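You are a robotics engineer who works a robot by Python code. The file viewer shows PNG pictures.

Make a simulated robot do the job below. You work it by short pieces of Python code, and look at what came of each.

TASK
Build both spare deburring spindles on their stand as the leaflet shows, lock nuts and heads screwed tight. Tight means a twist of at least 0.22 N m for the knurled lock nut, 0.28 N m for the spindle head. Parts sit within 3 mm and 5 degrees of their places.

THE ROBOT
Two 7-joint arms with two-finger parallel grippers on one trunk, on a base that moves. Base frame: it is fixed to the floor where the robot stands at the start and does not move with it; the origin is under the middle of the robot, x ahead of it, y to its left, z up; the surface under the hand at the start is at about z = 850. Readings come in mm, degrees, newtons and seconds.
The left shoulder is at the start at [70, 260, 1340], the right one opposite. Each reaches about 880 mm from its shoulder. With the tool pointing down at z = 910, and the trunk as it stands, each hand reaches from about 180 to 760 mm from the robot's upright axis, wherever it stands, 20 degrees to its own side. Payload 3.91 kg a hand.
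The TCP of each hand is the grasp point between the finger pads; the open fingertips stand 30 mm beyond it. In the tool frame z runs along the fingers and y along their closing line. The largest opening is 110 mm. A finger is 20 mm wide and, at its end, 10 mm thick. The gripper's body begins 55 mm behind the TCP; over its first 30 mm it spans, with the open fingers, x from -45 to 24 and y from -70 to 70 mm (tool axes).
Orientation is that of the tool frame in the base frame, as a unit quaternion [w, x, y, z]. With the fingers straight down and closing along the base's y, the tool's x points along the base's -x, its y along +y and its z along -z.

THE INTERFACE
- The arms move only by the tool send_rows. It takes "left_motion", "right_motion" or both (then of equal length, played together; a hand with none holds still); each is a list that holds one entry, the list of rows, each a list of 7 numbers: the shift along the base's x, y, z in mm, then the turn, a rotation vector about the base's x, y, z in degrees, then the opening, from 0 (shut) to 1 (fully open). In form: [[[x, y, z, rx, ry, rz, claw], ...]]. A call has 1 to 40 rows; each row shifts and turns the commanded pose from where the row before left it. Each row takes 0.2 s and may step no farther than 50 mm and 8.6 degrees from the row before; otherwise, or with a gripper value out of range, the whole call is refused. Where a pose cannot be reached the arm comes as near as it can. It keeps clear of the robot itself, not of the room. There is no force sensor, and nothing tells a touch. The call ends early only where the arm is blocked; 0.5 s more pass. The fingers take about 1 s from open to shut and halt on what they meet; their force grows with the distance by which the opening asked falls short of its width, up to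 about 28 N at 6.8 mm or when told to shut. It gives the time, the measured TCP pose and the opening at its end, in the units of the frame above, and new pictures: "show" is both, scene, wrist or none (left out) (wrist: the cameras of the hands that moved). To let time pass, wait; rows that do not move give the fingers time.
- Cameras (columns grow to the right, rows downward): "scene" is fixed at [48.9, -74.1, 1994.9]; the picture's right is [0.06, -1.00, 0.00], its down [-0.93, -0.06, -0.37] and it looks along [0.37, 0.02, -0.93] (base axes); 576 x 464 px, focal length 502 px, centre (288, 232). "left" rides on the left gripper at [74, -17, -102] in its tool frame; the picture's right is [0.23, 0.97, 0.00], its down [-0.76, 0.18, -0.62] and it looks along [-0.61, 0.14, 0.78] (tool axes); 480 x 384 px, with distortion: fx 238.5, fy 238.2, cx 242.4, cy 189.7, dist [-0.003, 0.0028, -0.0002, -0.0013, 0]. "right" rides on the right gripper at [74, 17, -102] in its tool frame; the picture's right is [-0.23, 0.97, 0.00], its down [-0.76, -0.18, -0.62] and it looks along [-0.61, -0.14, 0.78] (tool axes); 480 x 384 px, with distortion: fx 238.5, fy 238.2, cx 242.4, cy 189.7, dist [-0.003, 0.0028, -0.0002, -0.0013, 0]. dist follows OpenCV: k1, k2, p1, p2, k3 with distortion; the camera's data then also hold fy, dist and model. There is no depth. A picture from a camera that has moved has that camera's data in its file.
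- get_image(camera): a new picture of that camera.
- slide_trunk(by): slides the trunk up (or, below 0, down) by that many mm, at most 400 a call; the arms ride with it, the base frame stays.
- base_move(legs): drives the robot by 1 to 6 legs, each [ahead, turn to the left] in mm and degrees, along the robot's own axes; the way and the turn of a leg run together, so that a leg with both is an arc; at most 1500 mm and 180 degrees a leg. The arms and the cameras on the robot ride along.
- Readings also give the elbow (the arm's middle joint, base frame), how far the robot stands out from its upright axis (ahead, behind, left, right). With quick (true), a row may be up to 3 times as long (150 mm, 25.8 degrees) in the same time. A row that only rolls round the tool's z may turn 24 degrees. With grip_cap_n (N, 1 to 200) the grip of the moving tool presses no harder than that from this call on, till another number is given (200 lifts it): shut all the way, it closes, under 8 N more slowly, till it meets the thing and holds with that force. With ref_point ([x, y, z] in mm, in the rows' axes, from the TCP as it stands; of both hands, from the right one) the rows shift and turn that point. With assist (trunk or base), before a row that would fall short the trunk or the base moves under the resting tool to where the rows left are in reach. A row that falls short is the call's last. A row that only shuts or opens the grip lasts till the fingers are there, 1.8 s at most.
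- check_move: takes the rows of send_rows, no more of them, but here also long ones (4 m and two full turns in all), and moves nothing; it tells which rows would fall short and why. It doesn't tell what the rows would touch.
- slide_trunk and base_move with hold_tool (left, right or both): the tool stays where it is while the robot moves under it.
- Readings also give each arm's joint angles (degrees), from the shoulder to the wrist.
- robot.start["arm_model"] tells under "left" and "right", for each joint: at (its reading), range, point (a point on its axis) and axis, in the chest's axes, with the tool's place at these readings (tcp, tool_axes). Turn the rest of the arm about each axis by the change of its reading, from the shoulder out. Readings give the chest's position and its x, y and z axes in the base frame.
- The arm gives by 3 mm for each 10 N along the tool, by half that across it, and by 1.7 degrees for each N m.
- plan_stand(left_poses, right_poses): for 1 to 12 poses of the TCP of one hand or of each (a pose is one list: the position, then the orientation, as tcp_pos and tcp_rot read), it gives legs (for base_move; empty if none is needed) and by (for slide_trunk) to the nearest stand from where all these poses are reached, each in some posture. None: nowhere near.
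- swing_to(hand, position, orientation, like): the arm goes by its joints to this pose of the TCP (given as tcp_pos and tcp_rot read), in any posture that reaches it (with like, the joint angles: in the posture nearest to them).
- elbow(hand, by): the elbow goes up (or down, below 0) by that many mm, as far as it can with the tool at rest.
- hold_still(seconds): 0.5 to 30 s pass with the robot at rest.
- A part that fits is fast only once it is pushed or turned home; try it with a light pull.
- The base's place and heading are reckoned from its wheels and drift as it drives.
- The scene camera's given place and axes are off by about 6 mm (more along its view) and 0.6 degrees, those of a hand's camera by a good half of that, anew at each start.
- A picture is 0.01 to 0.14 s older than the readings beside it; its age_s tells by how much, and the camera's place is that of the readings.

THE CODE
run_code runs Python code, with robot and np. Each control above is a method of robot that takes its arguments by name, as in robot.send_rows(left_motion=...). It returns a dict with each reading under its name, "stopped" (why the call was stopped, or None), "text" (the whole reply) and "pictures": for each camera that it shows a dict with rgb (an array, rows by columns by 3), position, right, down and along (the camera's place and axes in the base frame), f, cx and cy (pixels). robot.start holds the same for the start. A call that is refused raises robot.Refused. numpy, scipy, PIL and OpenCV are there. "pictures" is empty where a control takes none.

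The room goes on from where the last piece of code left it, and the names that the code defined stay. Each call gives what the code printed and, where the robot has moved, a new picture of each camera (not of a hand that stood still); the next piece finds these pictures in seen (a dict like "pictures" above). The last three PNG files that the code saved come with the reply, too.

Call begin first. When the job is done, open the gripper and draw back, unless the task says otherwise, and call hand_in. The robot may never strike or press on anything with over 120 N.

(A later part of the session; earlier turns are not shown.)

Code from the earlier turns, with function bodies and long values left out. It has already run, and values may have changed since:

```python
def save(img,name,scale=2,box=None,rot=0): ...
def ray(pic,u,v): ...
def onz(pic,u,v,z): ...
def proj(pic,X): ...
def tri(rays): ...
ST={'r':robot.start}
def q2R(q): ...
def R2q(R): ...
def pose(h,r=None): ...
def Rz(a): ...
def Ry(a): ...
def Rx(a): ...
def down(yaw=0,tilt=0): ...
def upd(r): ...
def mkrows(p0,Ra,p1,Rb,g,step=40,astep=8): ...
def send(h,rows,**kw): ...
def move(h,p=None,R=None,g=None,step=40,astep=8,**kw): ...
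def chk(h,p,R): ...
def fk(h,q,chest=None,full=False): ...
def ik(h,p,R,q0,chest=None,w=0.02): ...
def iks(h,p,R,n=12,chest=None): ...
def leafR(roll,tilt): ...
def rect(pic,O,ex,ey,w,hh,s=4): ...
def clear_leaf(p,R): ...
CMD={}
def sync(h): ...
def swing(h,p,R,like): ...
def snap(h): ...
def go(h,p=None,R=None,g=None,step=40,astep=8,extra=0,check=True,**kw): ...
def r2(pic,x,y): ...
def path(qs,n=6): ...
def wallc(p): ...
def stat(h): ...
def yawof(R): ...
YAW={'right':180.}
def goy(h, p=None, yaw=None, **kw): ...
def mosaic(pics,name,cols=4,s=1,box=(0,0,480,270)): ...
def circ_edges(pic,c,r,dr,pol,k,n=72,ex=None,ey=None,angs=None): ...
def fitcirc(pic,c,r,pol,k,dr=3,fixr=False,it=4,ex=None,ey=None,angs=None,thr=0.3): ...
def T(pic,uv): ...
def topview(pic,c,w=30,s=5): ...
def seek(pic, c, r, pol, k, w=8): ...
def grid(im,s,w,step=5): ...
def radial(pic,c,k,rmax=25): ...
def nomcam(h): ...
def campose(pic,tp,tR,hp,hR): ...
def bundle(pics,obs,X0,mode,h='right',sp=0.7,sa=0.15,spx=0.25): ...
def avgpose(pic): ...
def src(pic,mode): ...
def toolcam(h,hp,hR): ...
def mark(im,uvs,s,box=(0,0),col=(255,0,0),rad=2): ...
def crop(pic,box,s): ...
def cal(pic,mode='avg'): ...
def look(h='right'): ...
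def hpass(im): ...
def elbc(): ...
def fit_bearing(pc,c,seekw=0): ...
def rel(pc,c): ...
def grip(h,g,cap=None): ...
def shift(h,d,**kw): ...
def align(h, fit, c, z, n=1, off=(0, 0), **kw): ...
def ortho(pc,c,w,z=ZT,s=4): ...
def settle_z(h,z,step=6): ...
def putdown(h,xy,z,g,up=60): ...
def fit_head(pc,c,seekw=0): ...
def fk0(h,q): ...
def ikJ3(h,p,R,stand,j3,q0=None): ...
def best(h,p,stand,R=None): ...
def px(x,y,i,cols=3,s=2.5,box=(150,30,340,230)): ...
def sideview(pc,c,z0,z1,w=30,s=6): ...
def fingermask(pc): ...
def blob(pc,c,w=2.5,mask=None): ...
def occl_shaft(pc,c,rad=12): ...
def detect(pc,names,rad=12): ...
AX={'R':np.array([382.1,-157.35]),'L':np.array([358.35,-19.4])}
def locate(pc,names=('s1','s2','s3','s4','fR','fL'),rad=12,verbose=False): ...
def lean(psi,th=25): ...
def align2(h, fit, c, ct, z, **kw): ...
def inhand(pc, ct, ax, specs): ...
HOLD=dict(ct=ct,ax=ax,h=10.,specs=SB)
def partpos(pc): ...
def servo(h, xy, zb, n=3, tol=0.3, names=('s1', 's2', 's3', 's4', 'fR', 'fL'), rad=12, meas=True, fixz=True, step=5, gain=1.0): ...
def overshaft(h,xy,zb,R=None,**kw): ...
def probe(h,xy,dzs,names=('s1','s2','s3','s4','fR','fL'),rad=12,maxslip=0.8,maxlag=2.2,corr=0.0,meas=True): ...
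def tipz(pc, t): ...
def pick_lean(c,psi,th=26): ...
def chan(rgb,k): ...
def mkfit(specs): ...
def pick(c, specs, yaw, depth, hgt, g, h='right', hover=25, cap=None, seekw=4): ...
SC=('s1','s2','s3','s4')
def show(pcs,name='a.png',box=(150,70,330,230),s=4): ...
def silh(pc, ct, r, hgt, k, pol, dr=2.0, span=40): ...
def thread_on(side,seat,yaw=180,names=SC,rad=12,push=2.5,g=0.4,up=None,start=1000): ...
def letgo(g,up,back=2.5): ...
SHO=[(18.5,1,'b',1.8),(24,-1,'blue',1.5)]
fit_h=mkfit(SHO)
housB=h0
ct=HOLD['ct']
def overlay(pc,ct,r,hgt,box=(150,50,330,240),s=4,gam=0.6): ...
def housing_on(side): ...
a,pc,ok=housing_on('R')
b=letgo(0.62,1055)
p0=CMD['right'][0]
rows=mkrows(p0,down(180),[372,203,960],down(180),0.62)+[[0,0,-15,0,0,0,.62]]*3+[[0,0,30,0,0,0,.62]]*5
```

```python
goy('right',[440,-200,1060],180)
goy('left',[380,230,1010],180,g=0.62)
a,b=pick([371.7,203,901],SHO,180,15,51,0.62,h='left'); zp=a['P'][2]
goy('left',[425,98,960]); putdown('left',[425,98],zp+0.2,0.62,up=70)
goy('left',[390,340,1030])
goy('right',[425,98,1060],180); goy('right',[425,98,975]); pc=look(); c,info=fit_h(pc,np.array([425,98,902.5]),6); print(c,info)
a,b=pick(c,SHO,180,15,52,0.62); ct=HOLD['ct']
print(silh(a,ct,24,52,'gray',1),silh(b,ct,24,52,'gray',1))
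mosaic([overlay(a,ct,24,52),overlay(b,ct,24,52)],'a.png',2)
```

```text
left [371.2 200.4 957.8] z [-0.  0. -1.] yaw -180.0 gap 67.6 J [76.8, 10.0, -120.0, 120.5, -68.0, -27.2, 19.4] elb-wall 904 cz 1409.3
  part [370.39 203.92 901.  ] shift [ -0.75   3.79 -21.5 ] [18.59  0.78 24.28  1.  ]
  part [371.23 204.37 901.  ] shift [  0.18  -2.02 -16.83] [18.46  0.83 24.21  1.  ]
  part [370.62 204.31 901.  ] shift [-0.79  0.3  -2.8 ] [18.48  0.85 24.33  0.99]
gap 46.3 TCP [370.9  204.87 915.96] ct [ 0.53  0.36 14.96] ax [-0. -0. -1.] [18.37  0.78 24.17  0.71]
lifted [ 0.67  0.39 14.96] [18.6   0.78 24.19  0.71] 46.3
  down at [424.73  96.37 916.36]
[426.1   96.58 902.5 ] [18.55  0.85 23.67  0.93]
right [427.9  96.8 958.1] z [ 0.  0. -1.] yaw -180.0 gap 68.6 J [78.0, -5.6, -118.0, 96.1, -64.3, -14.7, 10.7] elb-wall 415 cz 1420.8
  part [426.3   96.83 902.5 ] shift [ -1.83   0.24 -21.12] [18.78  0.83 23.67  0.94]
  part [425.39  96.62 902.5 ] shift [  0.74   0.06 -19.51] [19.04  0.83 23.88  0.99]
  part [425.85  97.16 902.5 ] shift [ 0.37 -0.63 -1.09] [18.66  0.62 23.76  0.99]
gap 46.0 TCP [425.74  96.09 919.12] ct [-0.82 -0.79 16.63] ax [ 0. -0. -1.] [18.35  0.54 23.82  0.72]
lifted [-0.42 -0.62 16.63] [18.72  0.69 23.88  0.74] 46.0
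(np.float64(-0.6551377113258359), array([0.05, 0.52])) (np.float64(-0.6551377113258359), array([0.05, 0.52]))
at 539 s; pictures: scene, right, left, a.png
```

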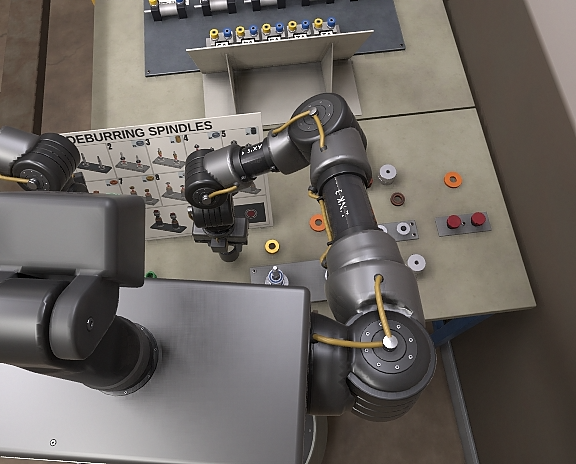

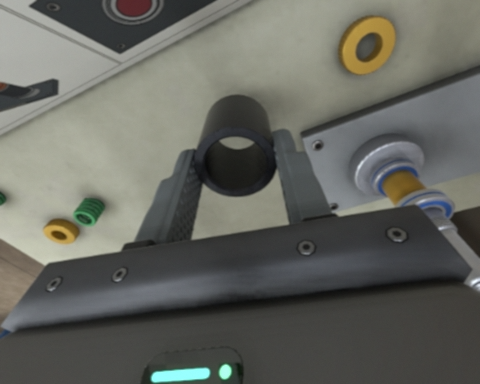

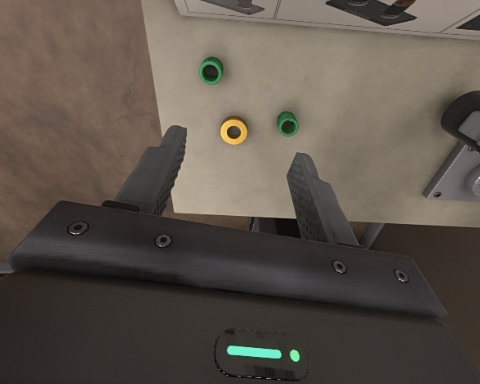

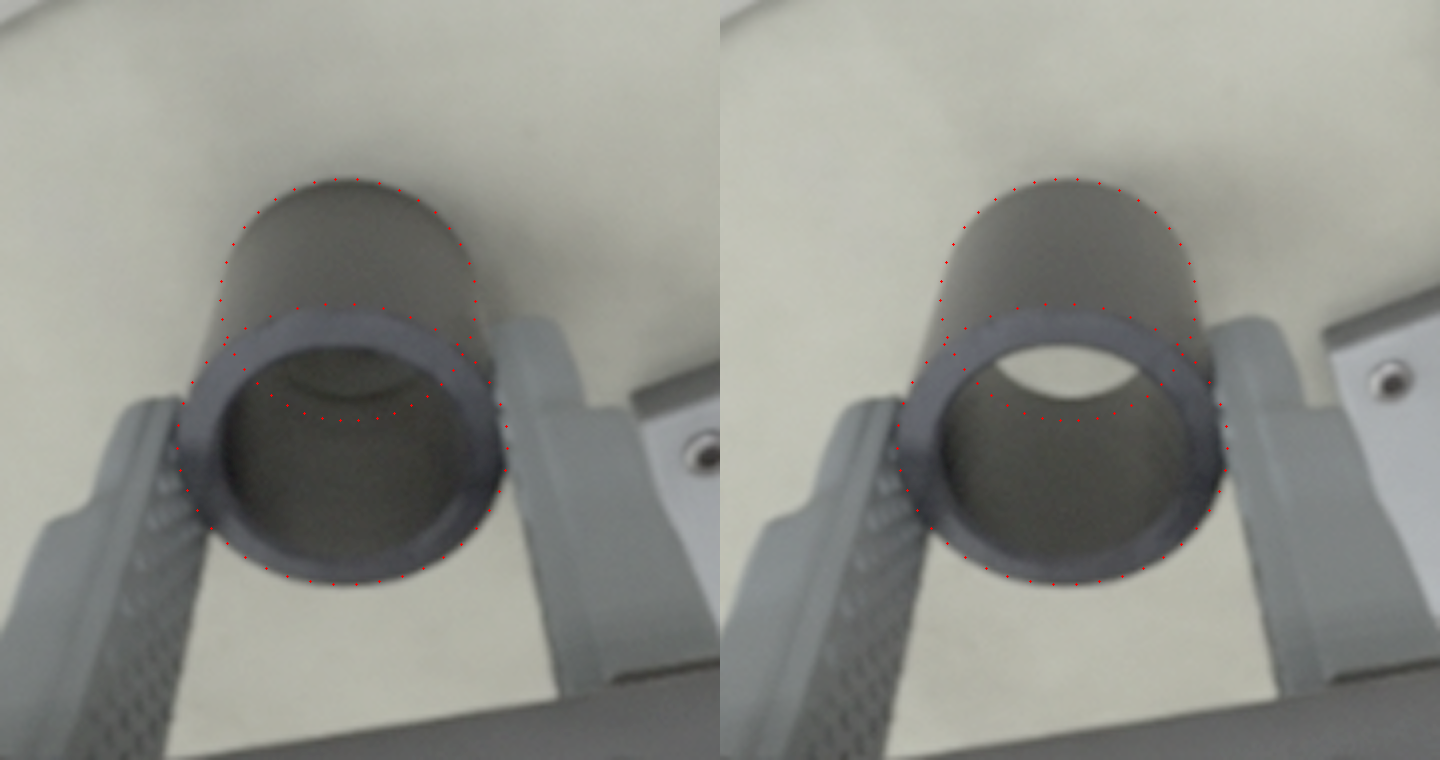

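```python
HOLD['ct']=np.array([-0.6,-0.3,16.1]); HOLD['h']=52.
a,pc,ok=housing_on('L'); print(ok); show([a,pc],box=(150,50,330,240))
```

```text
!! off by [3.23 1.24 3.3 ] [ 0.23 -0.    0.  ]
right [ 359.7  -19.7 1077.9] z [ 0.  0. -1.] yaw 179.9 gap 46.0 J [94.3, 6.6, -116.3, 136.7, -68.4, -15.5, 35.5] elb-wall 332 cz 1418.9
  bottom z 1010.4 err [1.51 0.68] lm 1  lag [2.11 0.31 2.4 ]
  bottom z 1001.9 err [-0.11 -0.56] lm 1  lag [ 1.71 -0.38  2.27]
  bottom z 939.4 err [-1.94  0.77] lm 1  lag [-0.13  0.95  1.83]
  bottom z 938.3 err [-0.04 -0.18] lm 1  lag [0.42 0.55 1.12]
  bottom z 936.2 err [-0.44 -0.37] lm 1 slip [0. 0. 0.] lag -0.1 gap 46.0 
  bottom z 935.2 err [-0.14 -0.4 ] lm 1 slip [0. 0. 0.] lag 0.9 gap 46.0 
  bottom z 933.0 err [-0.06 -0.48] lm 1 slip [0. 0. 0.] lag 0.7 gap 46.0 
  bottom z 931.2 err [-0.61 -0.68] lm 1 slip [0. 0. 0.] lag 0.9 gap 46.0 
  bottom z 927.2 err [-0.46  0.42] lm 1 slip [0. 0. 0.] lag -0.1 gap 46.0 
  bottom z 922.7 err [-0.23  0.17] lm 1 slip [0. 0. 0.] lag 0.4 gap 46.0 
  bottom z 912.5 err [-0.05 -0.6 ] lm 1 slip [0. 0. 0.] lag 0.3 gap 46.0 
  bottom z 903.1 err [ 0.02 -0.48] lm 1 slip [0. 0. 0.] lag 0.8 gap 46.0 
  bottom z 899.8 err [-0.11  0.14] lm 1 slip [0. 0. 0.] lag 1.5 gap 46.0 
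  bottom z 897.8 err [ 0.04 -0.28] lm 1 slip [0. 0. 0.] lag 1.5 gap 46.0 
  bottom z 894.8 err [-0.52  0.62] lm 1 slip [0. 0. 0.] lag 0.5 gap 46.0 
  bottom z 893.3 err [-0.01  0.17] lm 1 slip [0. 0. 0.] lag 1.0 gap 46.0 
  bottom z 890.9 err [-0.1   0.11] lm 1 slip [0. 0. 0.] lag 0.7 gap 46.0 
  bottom z 888.8 err [-0.04 -0.03] lm 1 slip [0. 0. 0.] lag 1.5 gap 46.0 
  bottom z 885.5 err [-0.1   0.19] lm 1 slip [0. 0. 0.] lag 1.2 gap 46.0 
  bottom z 883.2 err [-0.03 -0.04] lm 1 slip [0. 0. 0.] lag -0.8 gap 46.0 
  bottom z 882.1 err [-0.31  0.37] lm 1 slip [0. 0. 0.] lag -0.4 gap 46.0 
  bottom z 880.9 err [-0.35  0.29] lm 1 slip [0. 0. 0.] lag -0.1 gap 46.0 
  bottom z 880.4 err [-0.01 -0.01] lm 1 slip [0. 0. 0.] lag 0.9 gap 46.0 
  !! off by [-0.68  0.02  4.63] [ 0.23  0.11 -0.11]
  bottom z 880.4 err [-0.02 -0.08] lm 1 slip [0. 0. 0.] lag 2.5 gap 46.0 
  !! off by [-0.78  0.02  6.13] [ 0.23 -0.   -0.11]
  bottom z 880.8 err [ 0.03 -0.22] lm 1 slip [0. 0. 0.] lag 4.3 gap 46.0 
  -> contact
True
at 559 s; pictures: scene, right, a.png
```

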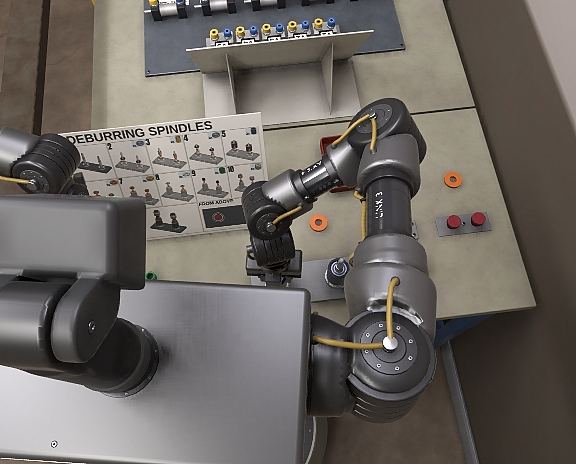

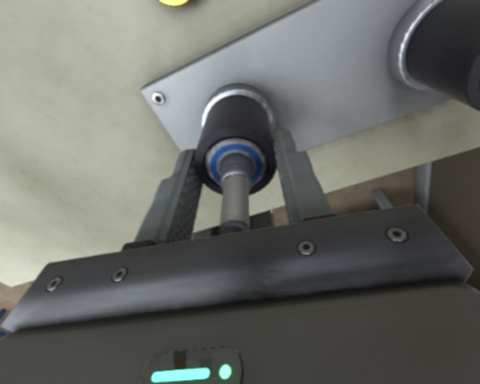

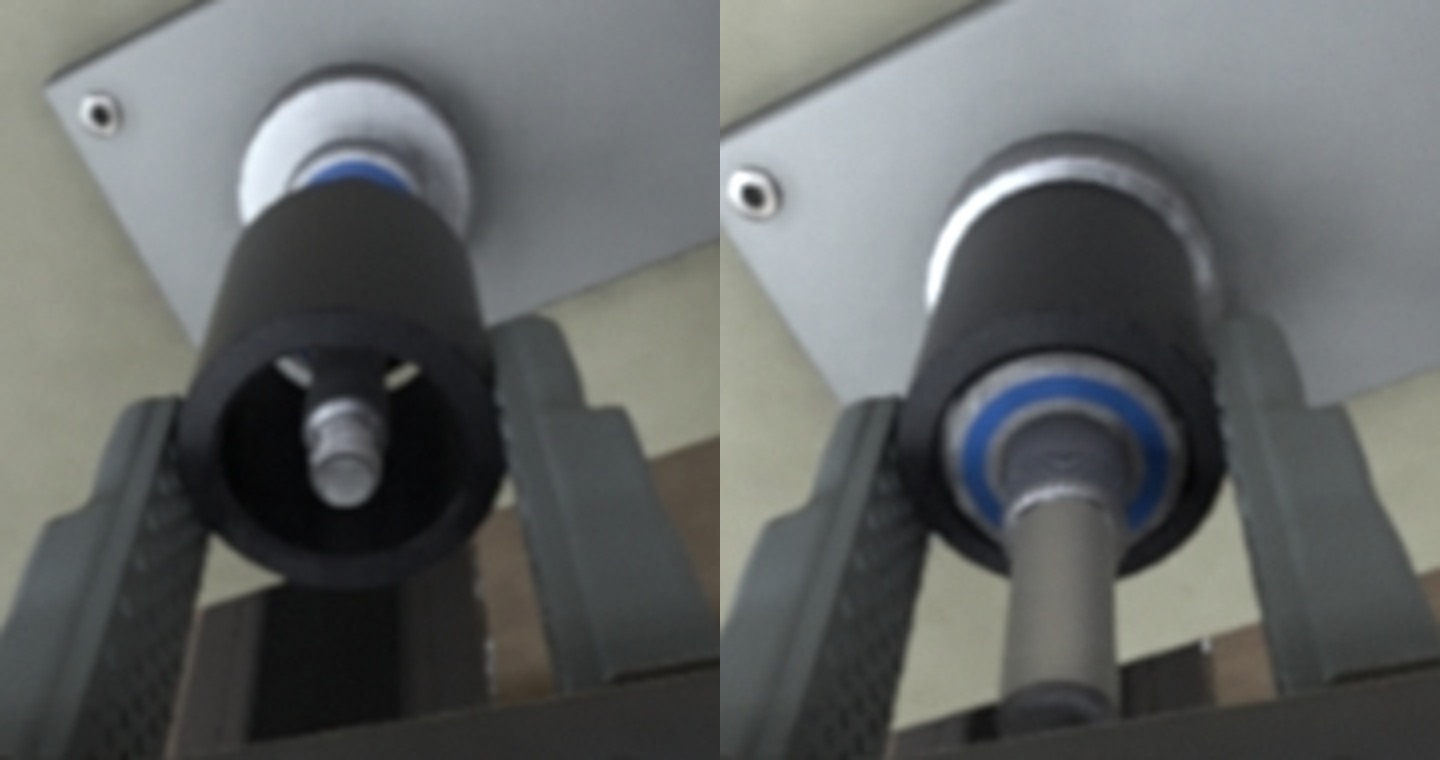

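```python
b=letgo(0.62,1055,back=3.5)
goy('right',[500,-114,1050],180,g=0.58); goy('right',[521,-114,930],180); a=look()
goy('right',[521,-114,915],250); b=look()
goy('right',[521,-114,915],120); c=look()
SO=[(9.1,1,'r',1.5),(22,-1,'r',1.5)]; fit_o=mkfit(SO)
h0=np.array([521,-114,859.])
for it in range(2):
    res=[fit_o(q,h0,5) for q in (a,b,c)]; h0,e=tri([ray(q,*proj(q,r[0])[0]) for q,r in zip((a,b,c),res)]); print(h0,np.array(e),res)
orA=h0
mosaic([grid(topview(q,orA,32,7),7,32) for q in (a,b,c)],'a.png',3)
```

```text
[ 522.21 -111.79  858.3 ] [0.13 0.2  0.24] [(array([ 522.57, -111.77,  859.  ]), array([ 8.73,  1.  , 21.69,  1.  ])), (array([ 522.58, -111.62,  859.  ]), array([ 8.67,  1.  , 21.69,  1.  ])), (array([ 522.05, -112.12,  859.  ]), array([ 8.9 ,  1.  , 21.62,  1.  ]))]
[ 522.21 -111.79  858.3 ] [0.13 0.2  0.24] [(array([ 522.28, -111.68,  858.3 ]), array([ 8.77,  1.  , 21.78,  1.  ])), (array([ 522.39, -111.89,  858.3 ]), array([ 8.71,  1.  , 21.79,  1.  ])), (array([ 521.98, -111.79,  858.3 ]), array([ 8.94,  1.  , 21.72,  1.  ]))]
at 571 s; pictures: scene, right, a.png
```

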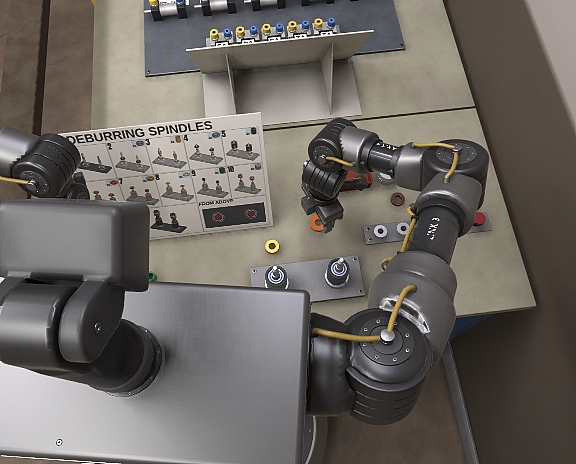

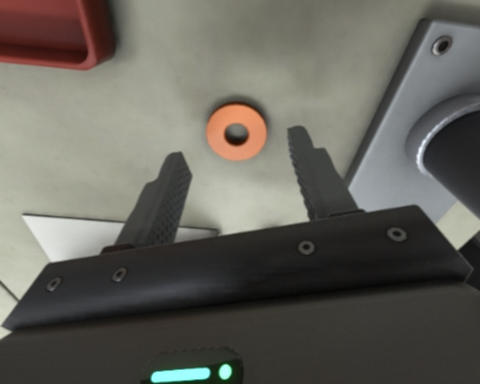

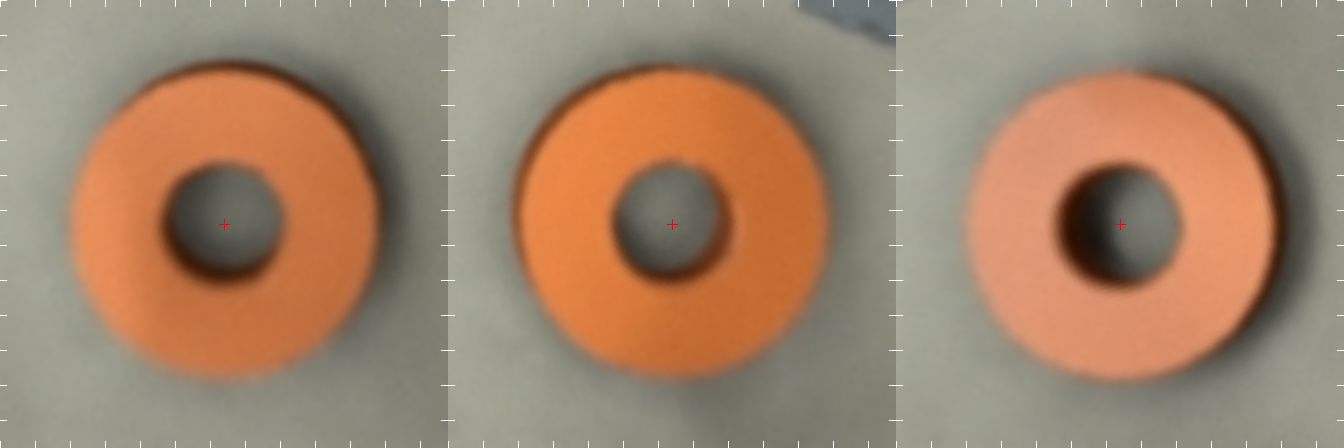

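```python
a,b=pick(orA,SO,180,6.0,7,0.55); b0=b
goy('right',[500,-110,1050])
a,pc,ok=thread_on('L',935,rad=26); print(ok)
if ok: b=letgo(0.56,1050); show([b0,a,pc,b])
else: show([b0,a,pc])
```

```text
right [ 522.8 -109.9  915.4] z [ 0.  0. -1.] yaw -180.0 gap 60.6 J [72.8, 24.8, -110.6, 90.5, -62.2, -15.8, -26.1] elb-wall 227 cz 1407.8
  part [ 522.1  -111.82  858.3 ] shift [ -0.96  -0.97 -21.89] [ 8.77  1.   21.8   0.78]
  part [ 522.58 -111.92  858.3 ] shift [-0.31  0.38 -7.11] [ 8.74  1.   21.69  0.89]
  part [ 521.6  -112.02  858.3 ] shift [ 0.42 -0.23 -3.92] [ 8.86  1.   21.85  0.92]
gap 41.5 TCP [ 522.38 -111.45  882.14] ct [ 0.65 -0.27 23.84] ax [-0.  0. -1.] [ 8.78  1.   21.79  0.76]
lifted [ 0.48 -0.55 23.84] [ 9.25  0.81 22.12  0.44] 41.5
right [ 358.2  -19.2 1035.2] z [ 0.    0.01 -1.  ] yaw 179.8 gap 41.5 J [86.8, 7.4, -117.8, 132.3, -70.2, -21.2, 31.3] elb-wall 330 cz 1417.4
  bottom z 1004.6 err [ 0.71 -0.03] lm 1  lag [ 0.7  -0.15  0.6 ]
  bottom z 1000.2 err [0.73 0.36] lm 1  lag [1.21 0.22 0.85]
  bottom z 1000.2 err [0.01 0.08] lm 1  lag [1.   0.16 1.06]
  bottom z 986.3 err [-0.09  0.66] lm 1  lag [0.92 0.74 2.1 ]
  bottom z 984.5 err [0.16 0.17] lm 1  lag [1.12 0.73 1.59]
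  bottom z 954.9 err [0.39 0.41] lm 1  lag [1.33 0.97 1.97]
  bottom z 954.1 err [-0.07 -0.44] lm 1  lag [1.12 0.4  2.07]
  bottom z 954.1 err [-0.09 -0.59] lm 1  lag [ 1.07 -0.06  2.16]
  bottom z 954.1 err [-0.17 -0.61] lm 1  lag [ 0.92 -0.48  2.22]
  bottom z 950.1 err [ 0.15 -0.13] lm 1 slip [0. 0. 0.] lag -1.0 gap 41.5 
  bottom z 947.3 err [ 0.48 -0.14] lm 1 slip [0. 0. 0.] lag -0.8 gap 41.5 
  bottom z 944.2 err [-0.2  -0.06] lm 1 slip [0. 0. 0.] lag -0.9 gap 41.5 
  bottom z 942.3 err [ 0.09 -0.03] lm 1 slip [0. 0. 0.] lag 0.3 gap 41.5 
  bottom z 938.7 err [0.43 0.15] lm 1 slip [0. 0. 0.] lag -0.4 gap 41.5 
  bottom z 938.2 err [ 0.06 -0.34] lm 1 slip [0. 0. 0.] lag 0.1 gap 41.5 
  bottom z 936.6 err [ 0.14 -0.37] lm 1 slip [0. 0. 0.] lag 0.4 gap 41.5 
  bottom z 936.5 err [ 0.1  -0.49] lm 1 slip [0. 0. 0.] lag 1.9 gap 41.5 
  !! off by [0.18 0.34 5.92] [ 0.23 -0.   -0.11]
  bottom z 936.4 err [ 0.13 -0.3 ] lm 1 slip [0. 0. 0.] lag 3.2 gap 41.5 
  -> contact
True
at 594 s; pictures: scene, right, a.png
```

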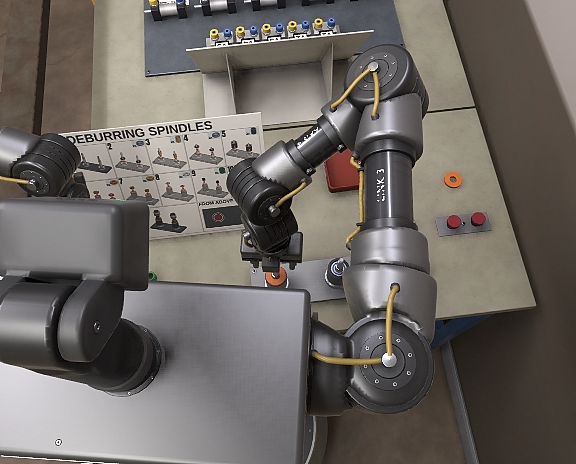

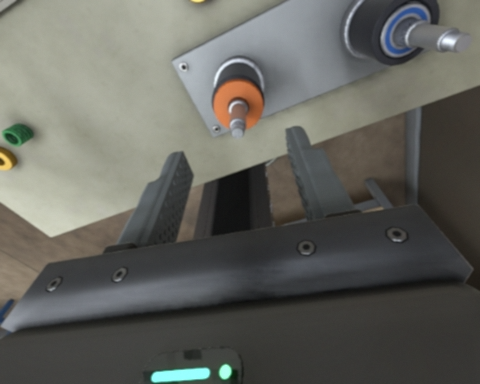

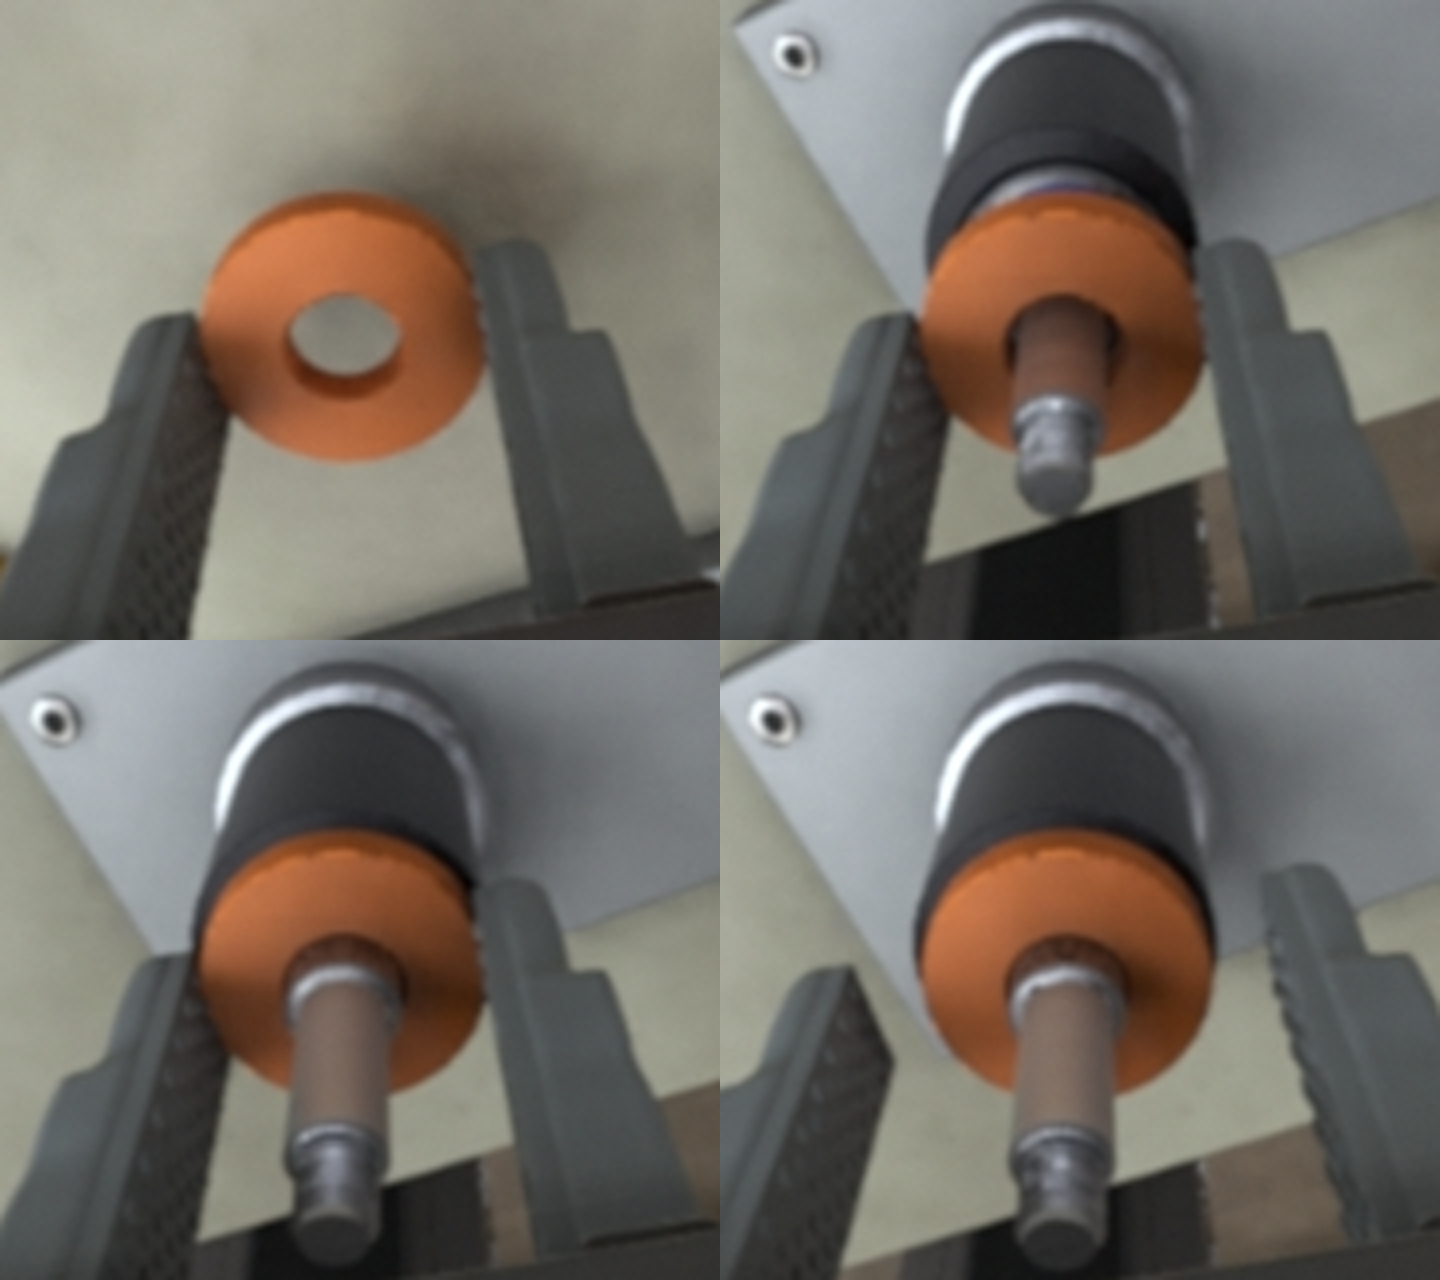

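```python
goy('left',[430,340,1140]); goy('right',[450,-200,1080]); goy('right',[570,-370,1110],180); stat('right')
upd(robot.slide_trunk(by=float(1280-ST['r']['chest position'][2]))); sync('left'); sync('right'); stat('left'); stat('right')
goy('right',[650,-440,950],180); stat('right')
pc=look(); orB,info=fit_o(pc,np.array([659,-448,858.3]),8); print(orB,info)
p0=CMD['right'][0]; print(robot.check_move(right_motion=[mkrows(p0,down(180),[orB[0],orB[1],882],down(180),0.55,10)])['text'])
```

```text
right [ 572.4 -368.9 1111.6] z [ 0.  0. -1.] yaw -180.0 gap 61.5 J [105.7, 51.2, -125.4, 89.9, -66.8, 10.0, -53.0] elb-wall 98 cz 1410.8
left [ 429.1  339.4 1010.3] z [ 0. -0. -1.] yaw 179.9 gap 68.3 J [107.3, 37.5, -116.8, 137.9, -69.2, -2.3, 7.5] elb-wall 1081 cz 1279.8
right [ 572.9 -367.6  981.7] z [ 0.  0. -1.] yaw 180.0 gap 61.5 J [106.5, 50.9, -126.8, 90.2, -65.9, 10.2, -52.5] elb-wall 97 cz 1279.8
right [ 648.5 -438.6  947.7] z [ 0.  0. -1.] yaw 179.8 gap 61.5 J [93.9, 40.4, -125.0, 50.5, -65.7, 22.6, -76.5] elb-wall 139 cz 1283.2
[ 655.7  -449.01  858.3 ] [ 8.73  1.   21.69  0.99]
every row is in reach
at 602 s; pictures: scene, right, left
```

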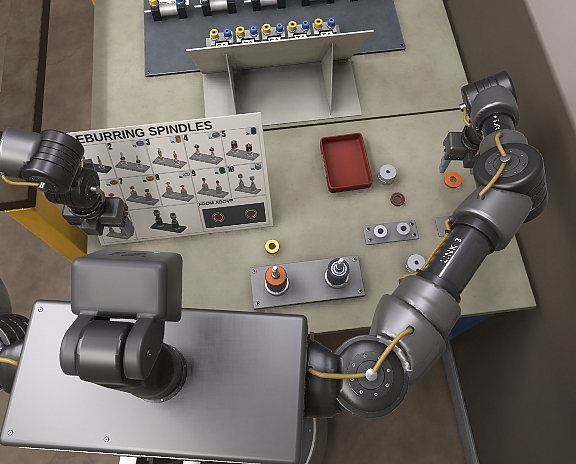

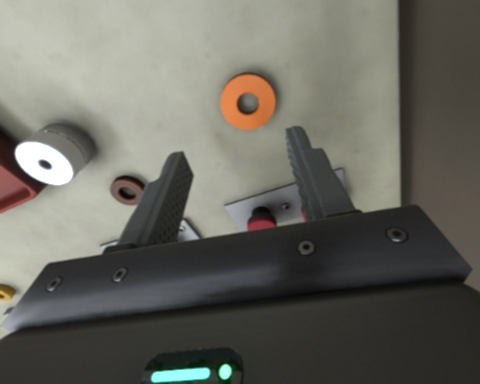

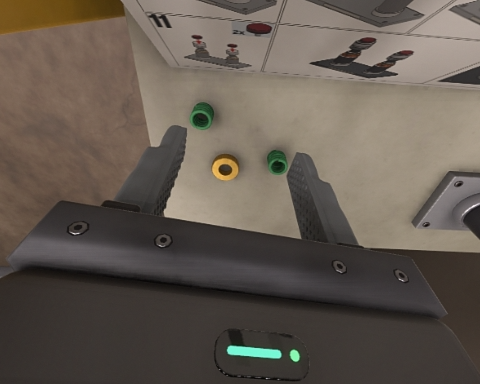

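```python
a,b=pick(orB,SO,180,6.0,7,0.55); b0=b; stat('right')
goy('right',[620,-410,960]); goy('right',[540,-330,970])
upd(robot.slide_trunk(by=float(1410-ST['r']['chest position'][2]))); sync('left'); sync('right')
CMD['right']=(CMD['right'][0],CMD['right'][1]); stat('right')
goy('right',[450,-220,1060],180)
a,pc,ok=thread_on('R',935.5,rad=26); print(ok)
if ok: b=letgo(0.56,1050); show([b0,a,pc,b])
else: show([b0,a,pc])
```

```text
right [ 654.  -450.   911.9] z [-0.  0. -1.] yaw 179.8 gap 60.9 J [88.4, 37.0, -126.9, 41.4, -61.9, 26.7, -79.0] elb-wall 154 cz 1283.1
  part [ 655.98 -449.39  858.3 ] shift [  2.61   0.5  -18.48] [ 8.79  1.   21.81  0.79]
  part [ 655.5  -449.67  858.3 ] shift [-0.34  0.1  -9.33] [ 8.78  1.   21.82  0.89]
  part [ 656.02 -448.9   858.3 ] shift [-0.21  0.69 -2.53] [ 8.79  0.99 21.71  0.85]
gap 41.6 TCP [ 656.27 -448.54  882.68] ct [-1.03 -0.67 24.38] ax [-0. -0. -1.] [ 8.83  0.94 21.96  0.76]
lifted [-1.05 -1.07 24.38] [ 9.2   0.97 22.08  0.6 ] 41.6
right [ 656.4 -448.4  911.2] z [ 0.  0. -1.] yaw 179.8 gap 41.6 J [87.9, 35.6, -127.8, 38.9, -61.8, 28.3, -79.6] elb-wall 163 cz 1282.4
right [ 539.6 -331.4 1093.2] z [-0. -0. -1.] yaw -180.0 gap 41.6 J [99.3, 54.1, -115.2, 100.4, -71.7, 2.3, -45.3] elb-wall 85 cz 1406.2
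right [ 382.1 -161.3 1035. ] z [ 0.01 -0.   -1.  ] yaw 179.9 gap 41.6 J [85.9, 36.9, -116.5, 136.1, -71.5, -23.1, 5.5] elb-wall 157 cz 1412.9
  bottom z 1003.4 err [-0.61 -2.66] lm 3  lag [-0.72 -2.65 -0.55]
  bottom z 1000.3 err [ 0.5  -0.31] lm 3  lag [-0.08 -2.18 -0.28]
  bottom z 1000.4 err [0.32 0.58] lm 3  lag [ 0.1  -1.49  0.1 ]
  bottom z 985.7 err [1.87 0.29] lm 3  lag [ 1.65 -1.78  0.41]
  bottom z 984.5 err [-0.3   0.15] lm 3  lag [ 0.76 -1.72 -0.12]
  bottom z 954.3 err [-0.07  0.5 ] lm 3  lag [ 1.01 -1.37 -0.3 ]
  bottom z 954.4 err [0.08 0.83] lm 3  lag [ 1.12 -0.68  0.09]
  bottom z 954.3 err [-0.58 -0.24] lm 3  lag [ 0.53 -1.17  0.37]
  bottom z 954.1 err [-0.2  -0.05] lm 3  lag [ 0.51 -1.14  0.52]
  bottom z 951.5 err [-0.28 -0.05] lm 3 slip [0. 0. 0.] lag 0.3 gap 41.6 
  bottom z 948.3 err [-0.51  0.14] lm 3 slip [0. 0. 0.] lag 0.1 gap 41.6 
  bottom z 945.7 err [-0.57  0.19] lm 3 slip [0. 0. 0.] lag 0.5 gap 41.6 
  bottom z 942.6 err [-0.68  0.12] lm 3 slip [0. 0. 0.] lag 0.4 gap 41.6 
  bottom z 939.4 err [-0.39  0.18] lm 3 slip [0. 0. 0.] lag 0.3 gap 41.6 
  bottom z 939.3 err [-0.44  0.15] lm 3 slip [0. 0. 0.] lag 0.6 gap 41.6 
  bottom z 937.4 err [-0.61  0.08] lm 3 slip [0. 0. 0.] lag 0.0 gap 41.6 
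  bottom z 935.1 err [-0.54  0.11] lm 3 slip [0. 0. 0.] lag -0.7 gap 41.6 
  bottom z 934.6 err [-0.53  0.19] lm 3 slip [0. 0. 0.] lag 0.2 gap 41.6 
  bottom z 934.5 err [-0.43  0.2 ] lm 3 slip [0. 0. 0.] lag 1.7 gap 41.6 
  bottom z 934.7 err [-0.34  0.24] lm 3 slip [0. 0. 0.] lag 3.3 gap 41.6 
  -> contact
True
at 631 s; pictures: scene, right, left, a.png
```

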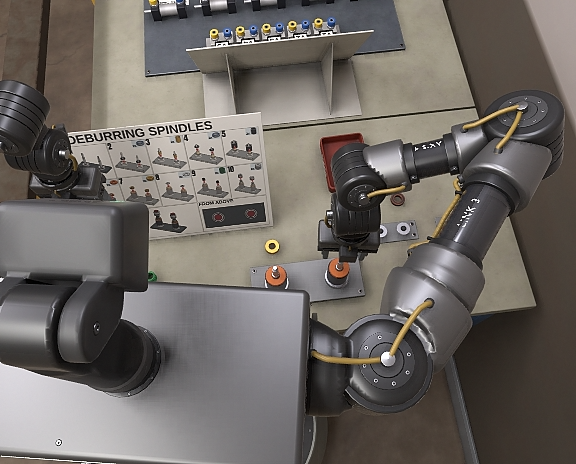

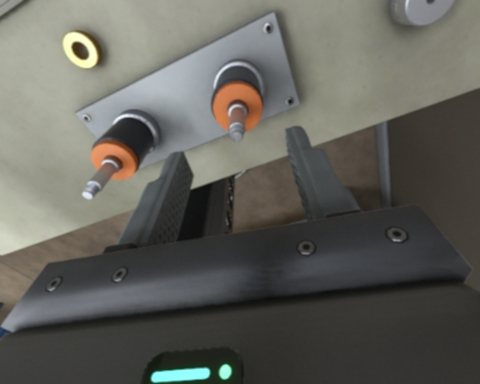

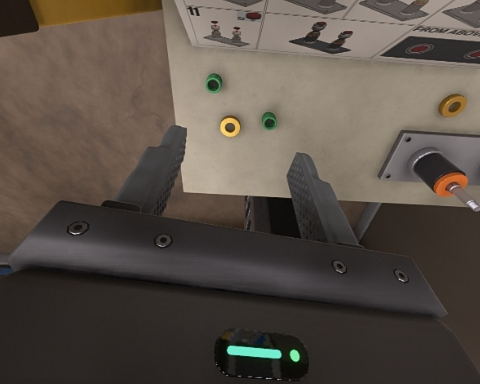

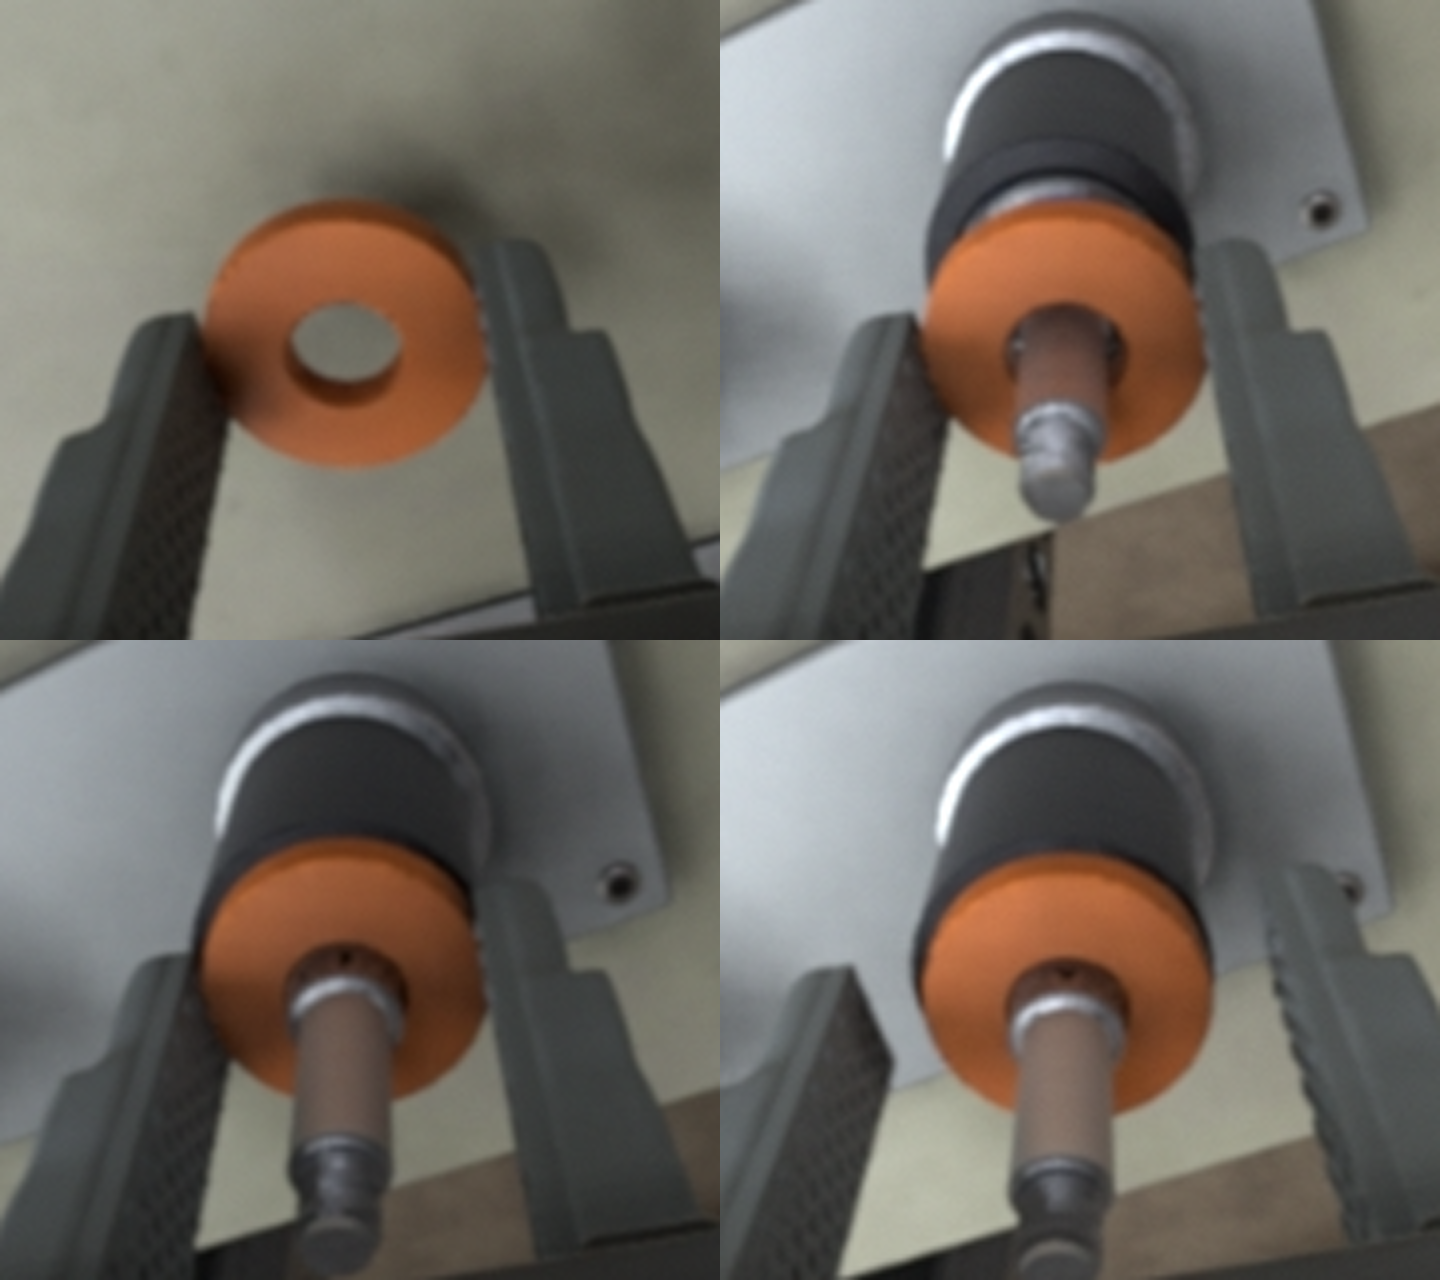

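```python
def sidecheck(z=975,x=470,z0=860,z1=1010):
    out=[]
    goy('right',[x,-110,1075],190,g=1)
    go('right',[x,-100,z+30],Rz(10)@Ry(15)@down(180))
    for y in (-40,-150):
        go('right',[x,y,z],Rz(10)@Ry(35)@down(180)); out.append(look())
    go('right',[x,-110,z+40],Rz(10)@Ry(20)@down(180)); go('right',[x,-110,1075],down(190)); YAW['right']=190
    mosaic([sideview(out[0],AX['L'],z0,z1,40,7),sideview(out[1],AX['R'],z0,z1,40,7)],'a.png',2)
    print([o['position'] for o in out]); return out
def sidecheck(z=975,x=470,z0=860,z1=1010):
    # hand leans back 35 degrees; kept right of the leaflet's edge
    out=[]
    goy('right',[x,-130,1075],190,g=0.8)
    go('right',[x,-130,z+30],Rz(10)@Ry(15)@down(180))
    go('right',[x,-140,z],Rz(10)@Ry(35)@down(180)); out.append(look())
    go('right',[x-15,-105,z],Rz(-25)@Ry(35)@down(180)); out.insert(0,look())
    go('right',[x,-130,z+40],Rz(10)@Ry(20)@down(180)); go('right',[x,-130,1075],down(190)); YAW['right']=190
    mosaic([sideview(out[0],AX['L'],z0,z1,40,7),sideview(out[1],AX['R'],z0,z1,40,7)],'a.png',2)
    print([o['position'] for o in out]); return out
o=sidecheck(950,465); mosaic(o,'b.png',2,1.5)
```

```text
[array([ 547.55, -174.11,  993.1 ]), array([ 583.96, -141.06,  993.22])]
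at 640 s; pictures: scene, right, a.png, b.png
```

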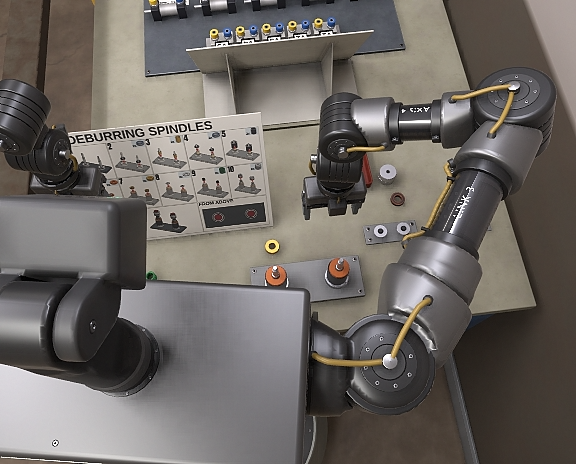

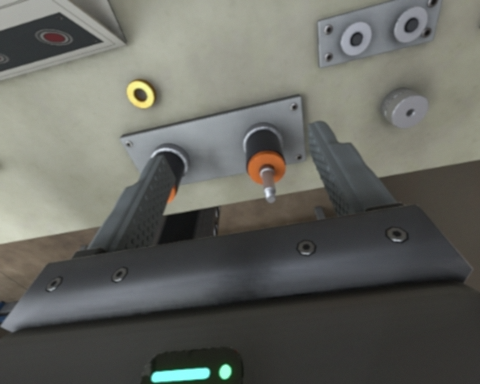

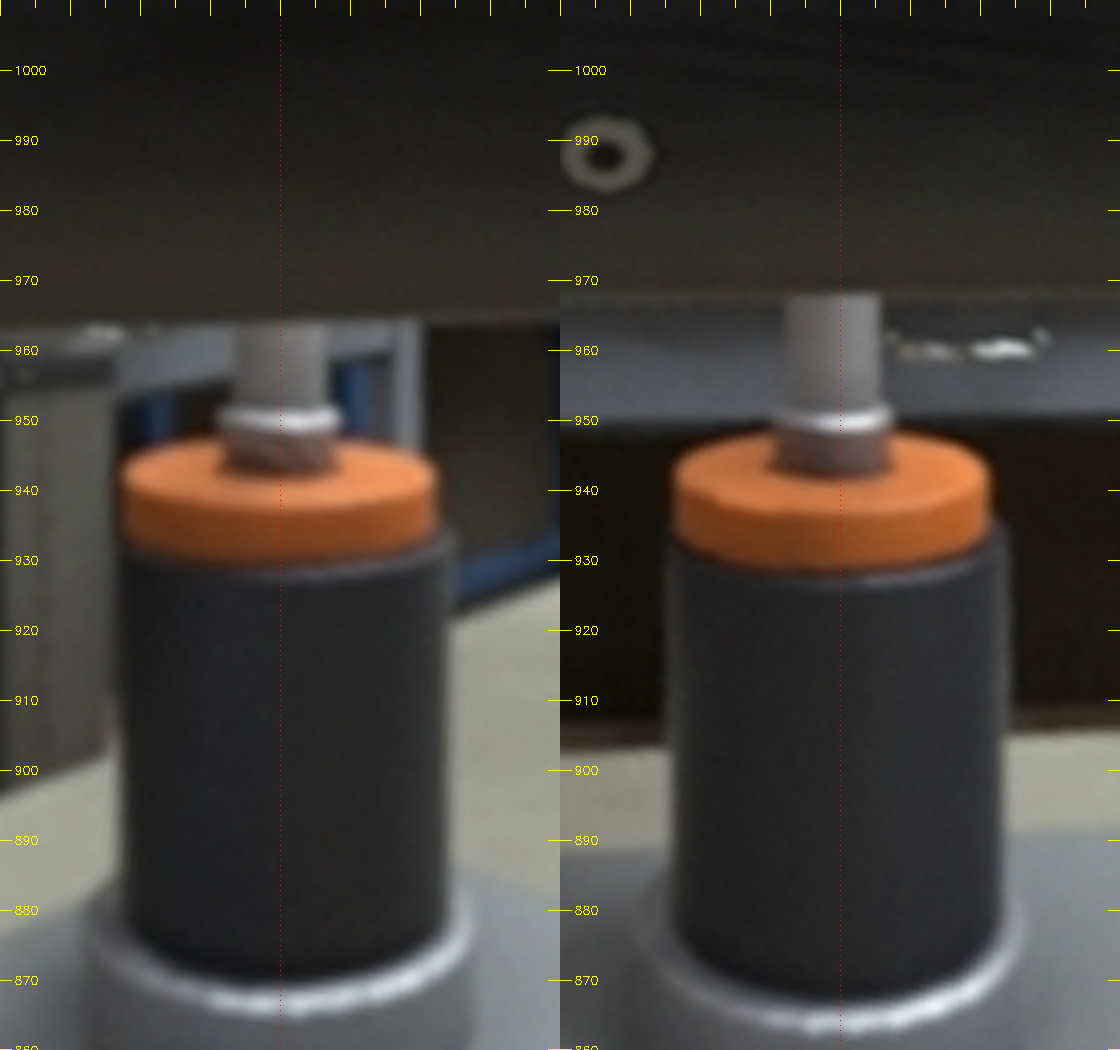

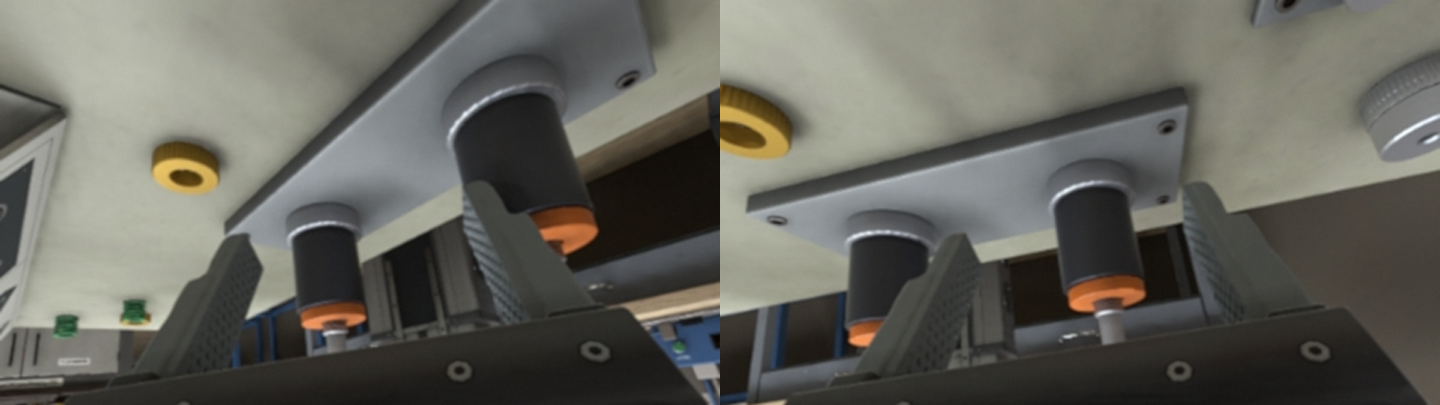

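```python
SN=[(8.7,1,'r',1.3),(16.6,-1,'r',1.3)]; fit_nut=mkfit(SN)
goy('right',[452,-8,1060],180,g=0.48); goy('right',[452,-8,960]); pc=look(); nutA,info=fit_nut(pc,np.array([452,-6,863.3]),8); print(nutA,info)
a,b=pick(nutA,SN,180,9.5,12,0.48); ct=HOLD['ct']
print(silh(b,ct,17,12,'yellow',-1))
mosaic([overlay(a,ct,17,12,gam=1),overlay(b,ct,17,12,gam=1)],'a.png',2)
goy('right',[452,-8,1055])
```

```text
[454.34  -2.19 863.3 ] [ 8.47  1.   16.57  1.  ]
right [456.2  -2.6 917.2] z [ 0. -0. -1.] yaw 179.8 gap 52.7 J [76.6, 8.9, -120.0, 99.8, -60.1, -18.5, -1.0] elb-wall 319 cz 1403.9
  part [455.16  -2.06 863.3 ] shift [ -0.9   -0.05 -19.41] [ 8.51  1.   16.48  1.  ]
  part [454.64  -2.06 863.3 ] shift [  0.28  -0.46 -12.33] [ 8.53  1.   16.56  1.  ]
  part [454.63  -2.08 863.3 ] shift [-0.21  1.76 -3.05] [ 8.58  1.   16.67  0.96]
gap 33.1 TCP [454.72  -1.68 883.53] ct [ 0.02 -0.2  20.23] ax [ 0.01 -0.   -1.  ] [ 8.54  1.   16.58  0.76]
lifted [ 0.08  0.02 20.23] [ 8.61  0.69 16.76  0.76] 32.9
(np.float64(-0.09767025283002642), array([-0.78, -0.42]))
at 649 s; pictures: scene, right, a.png
```

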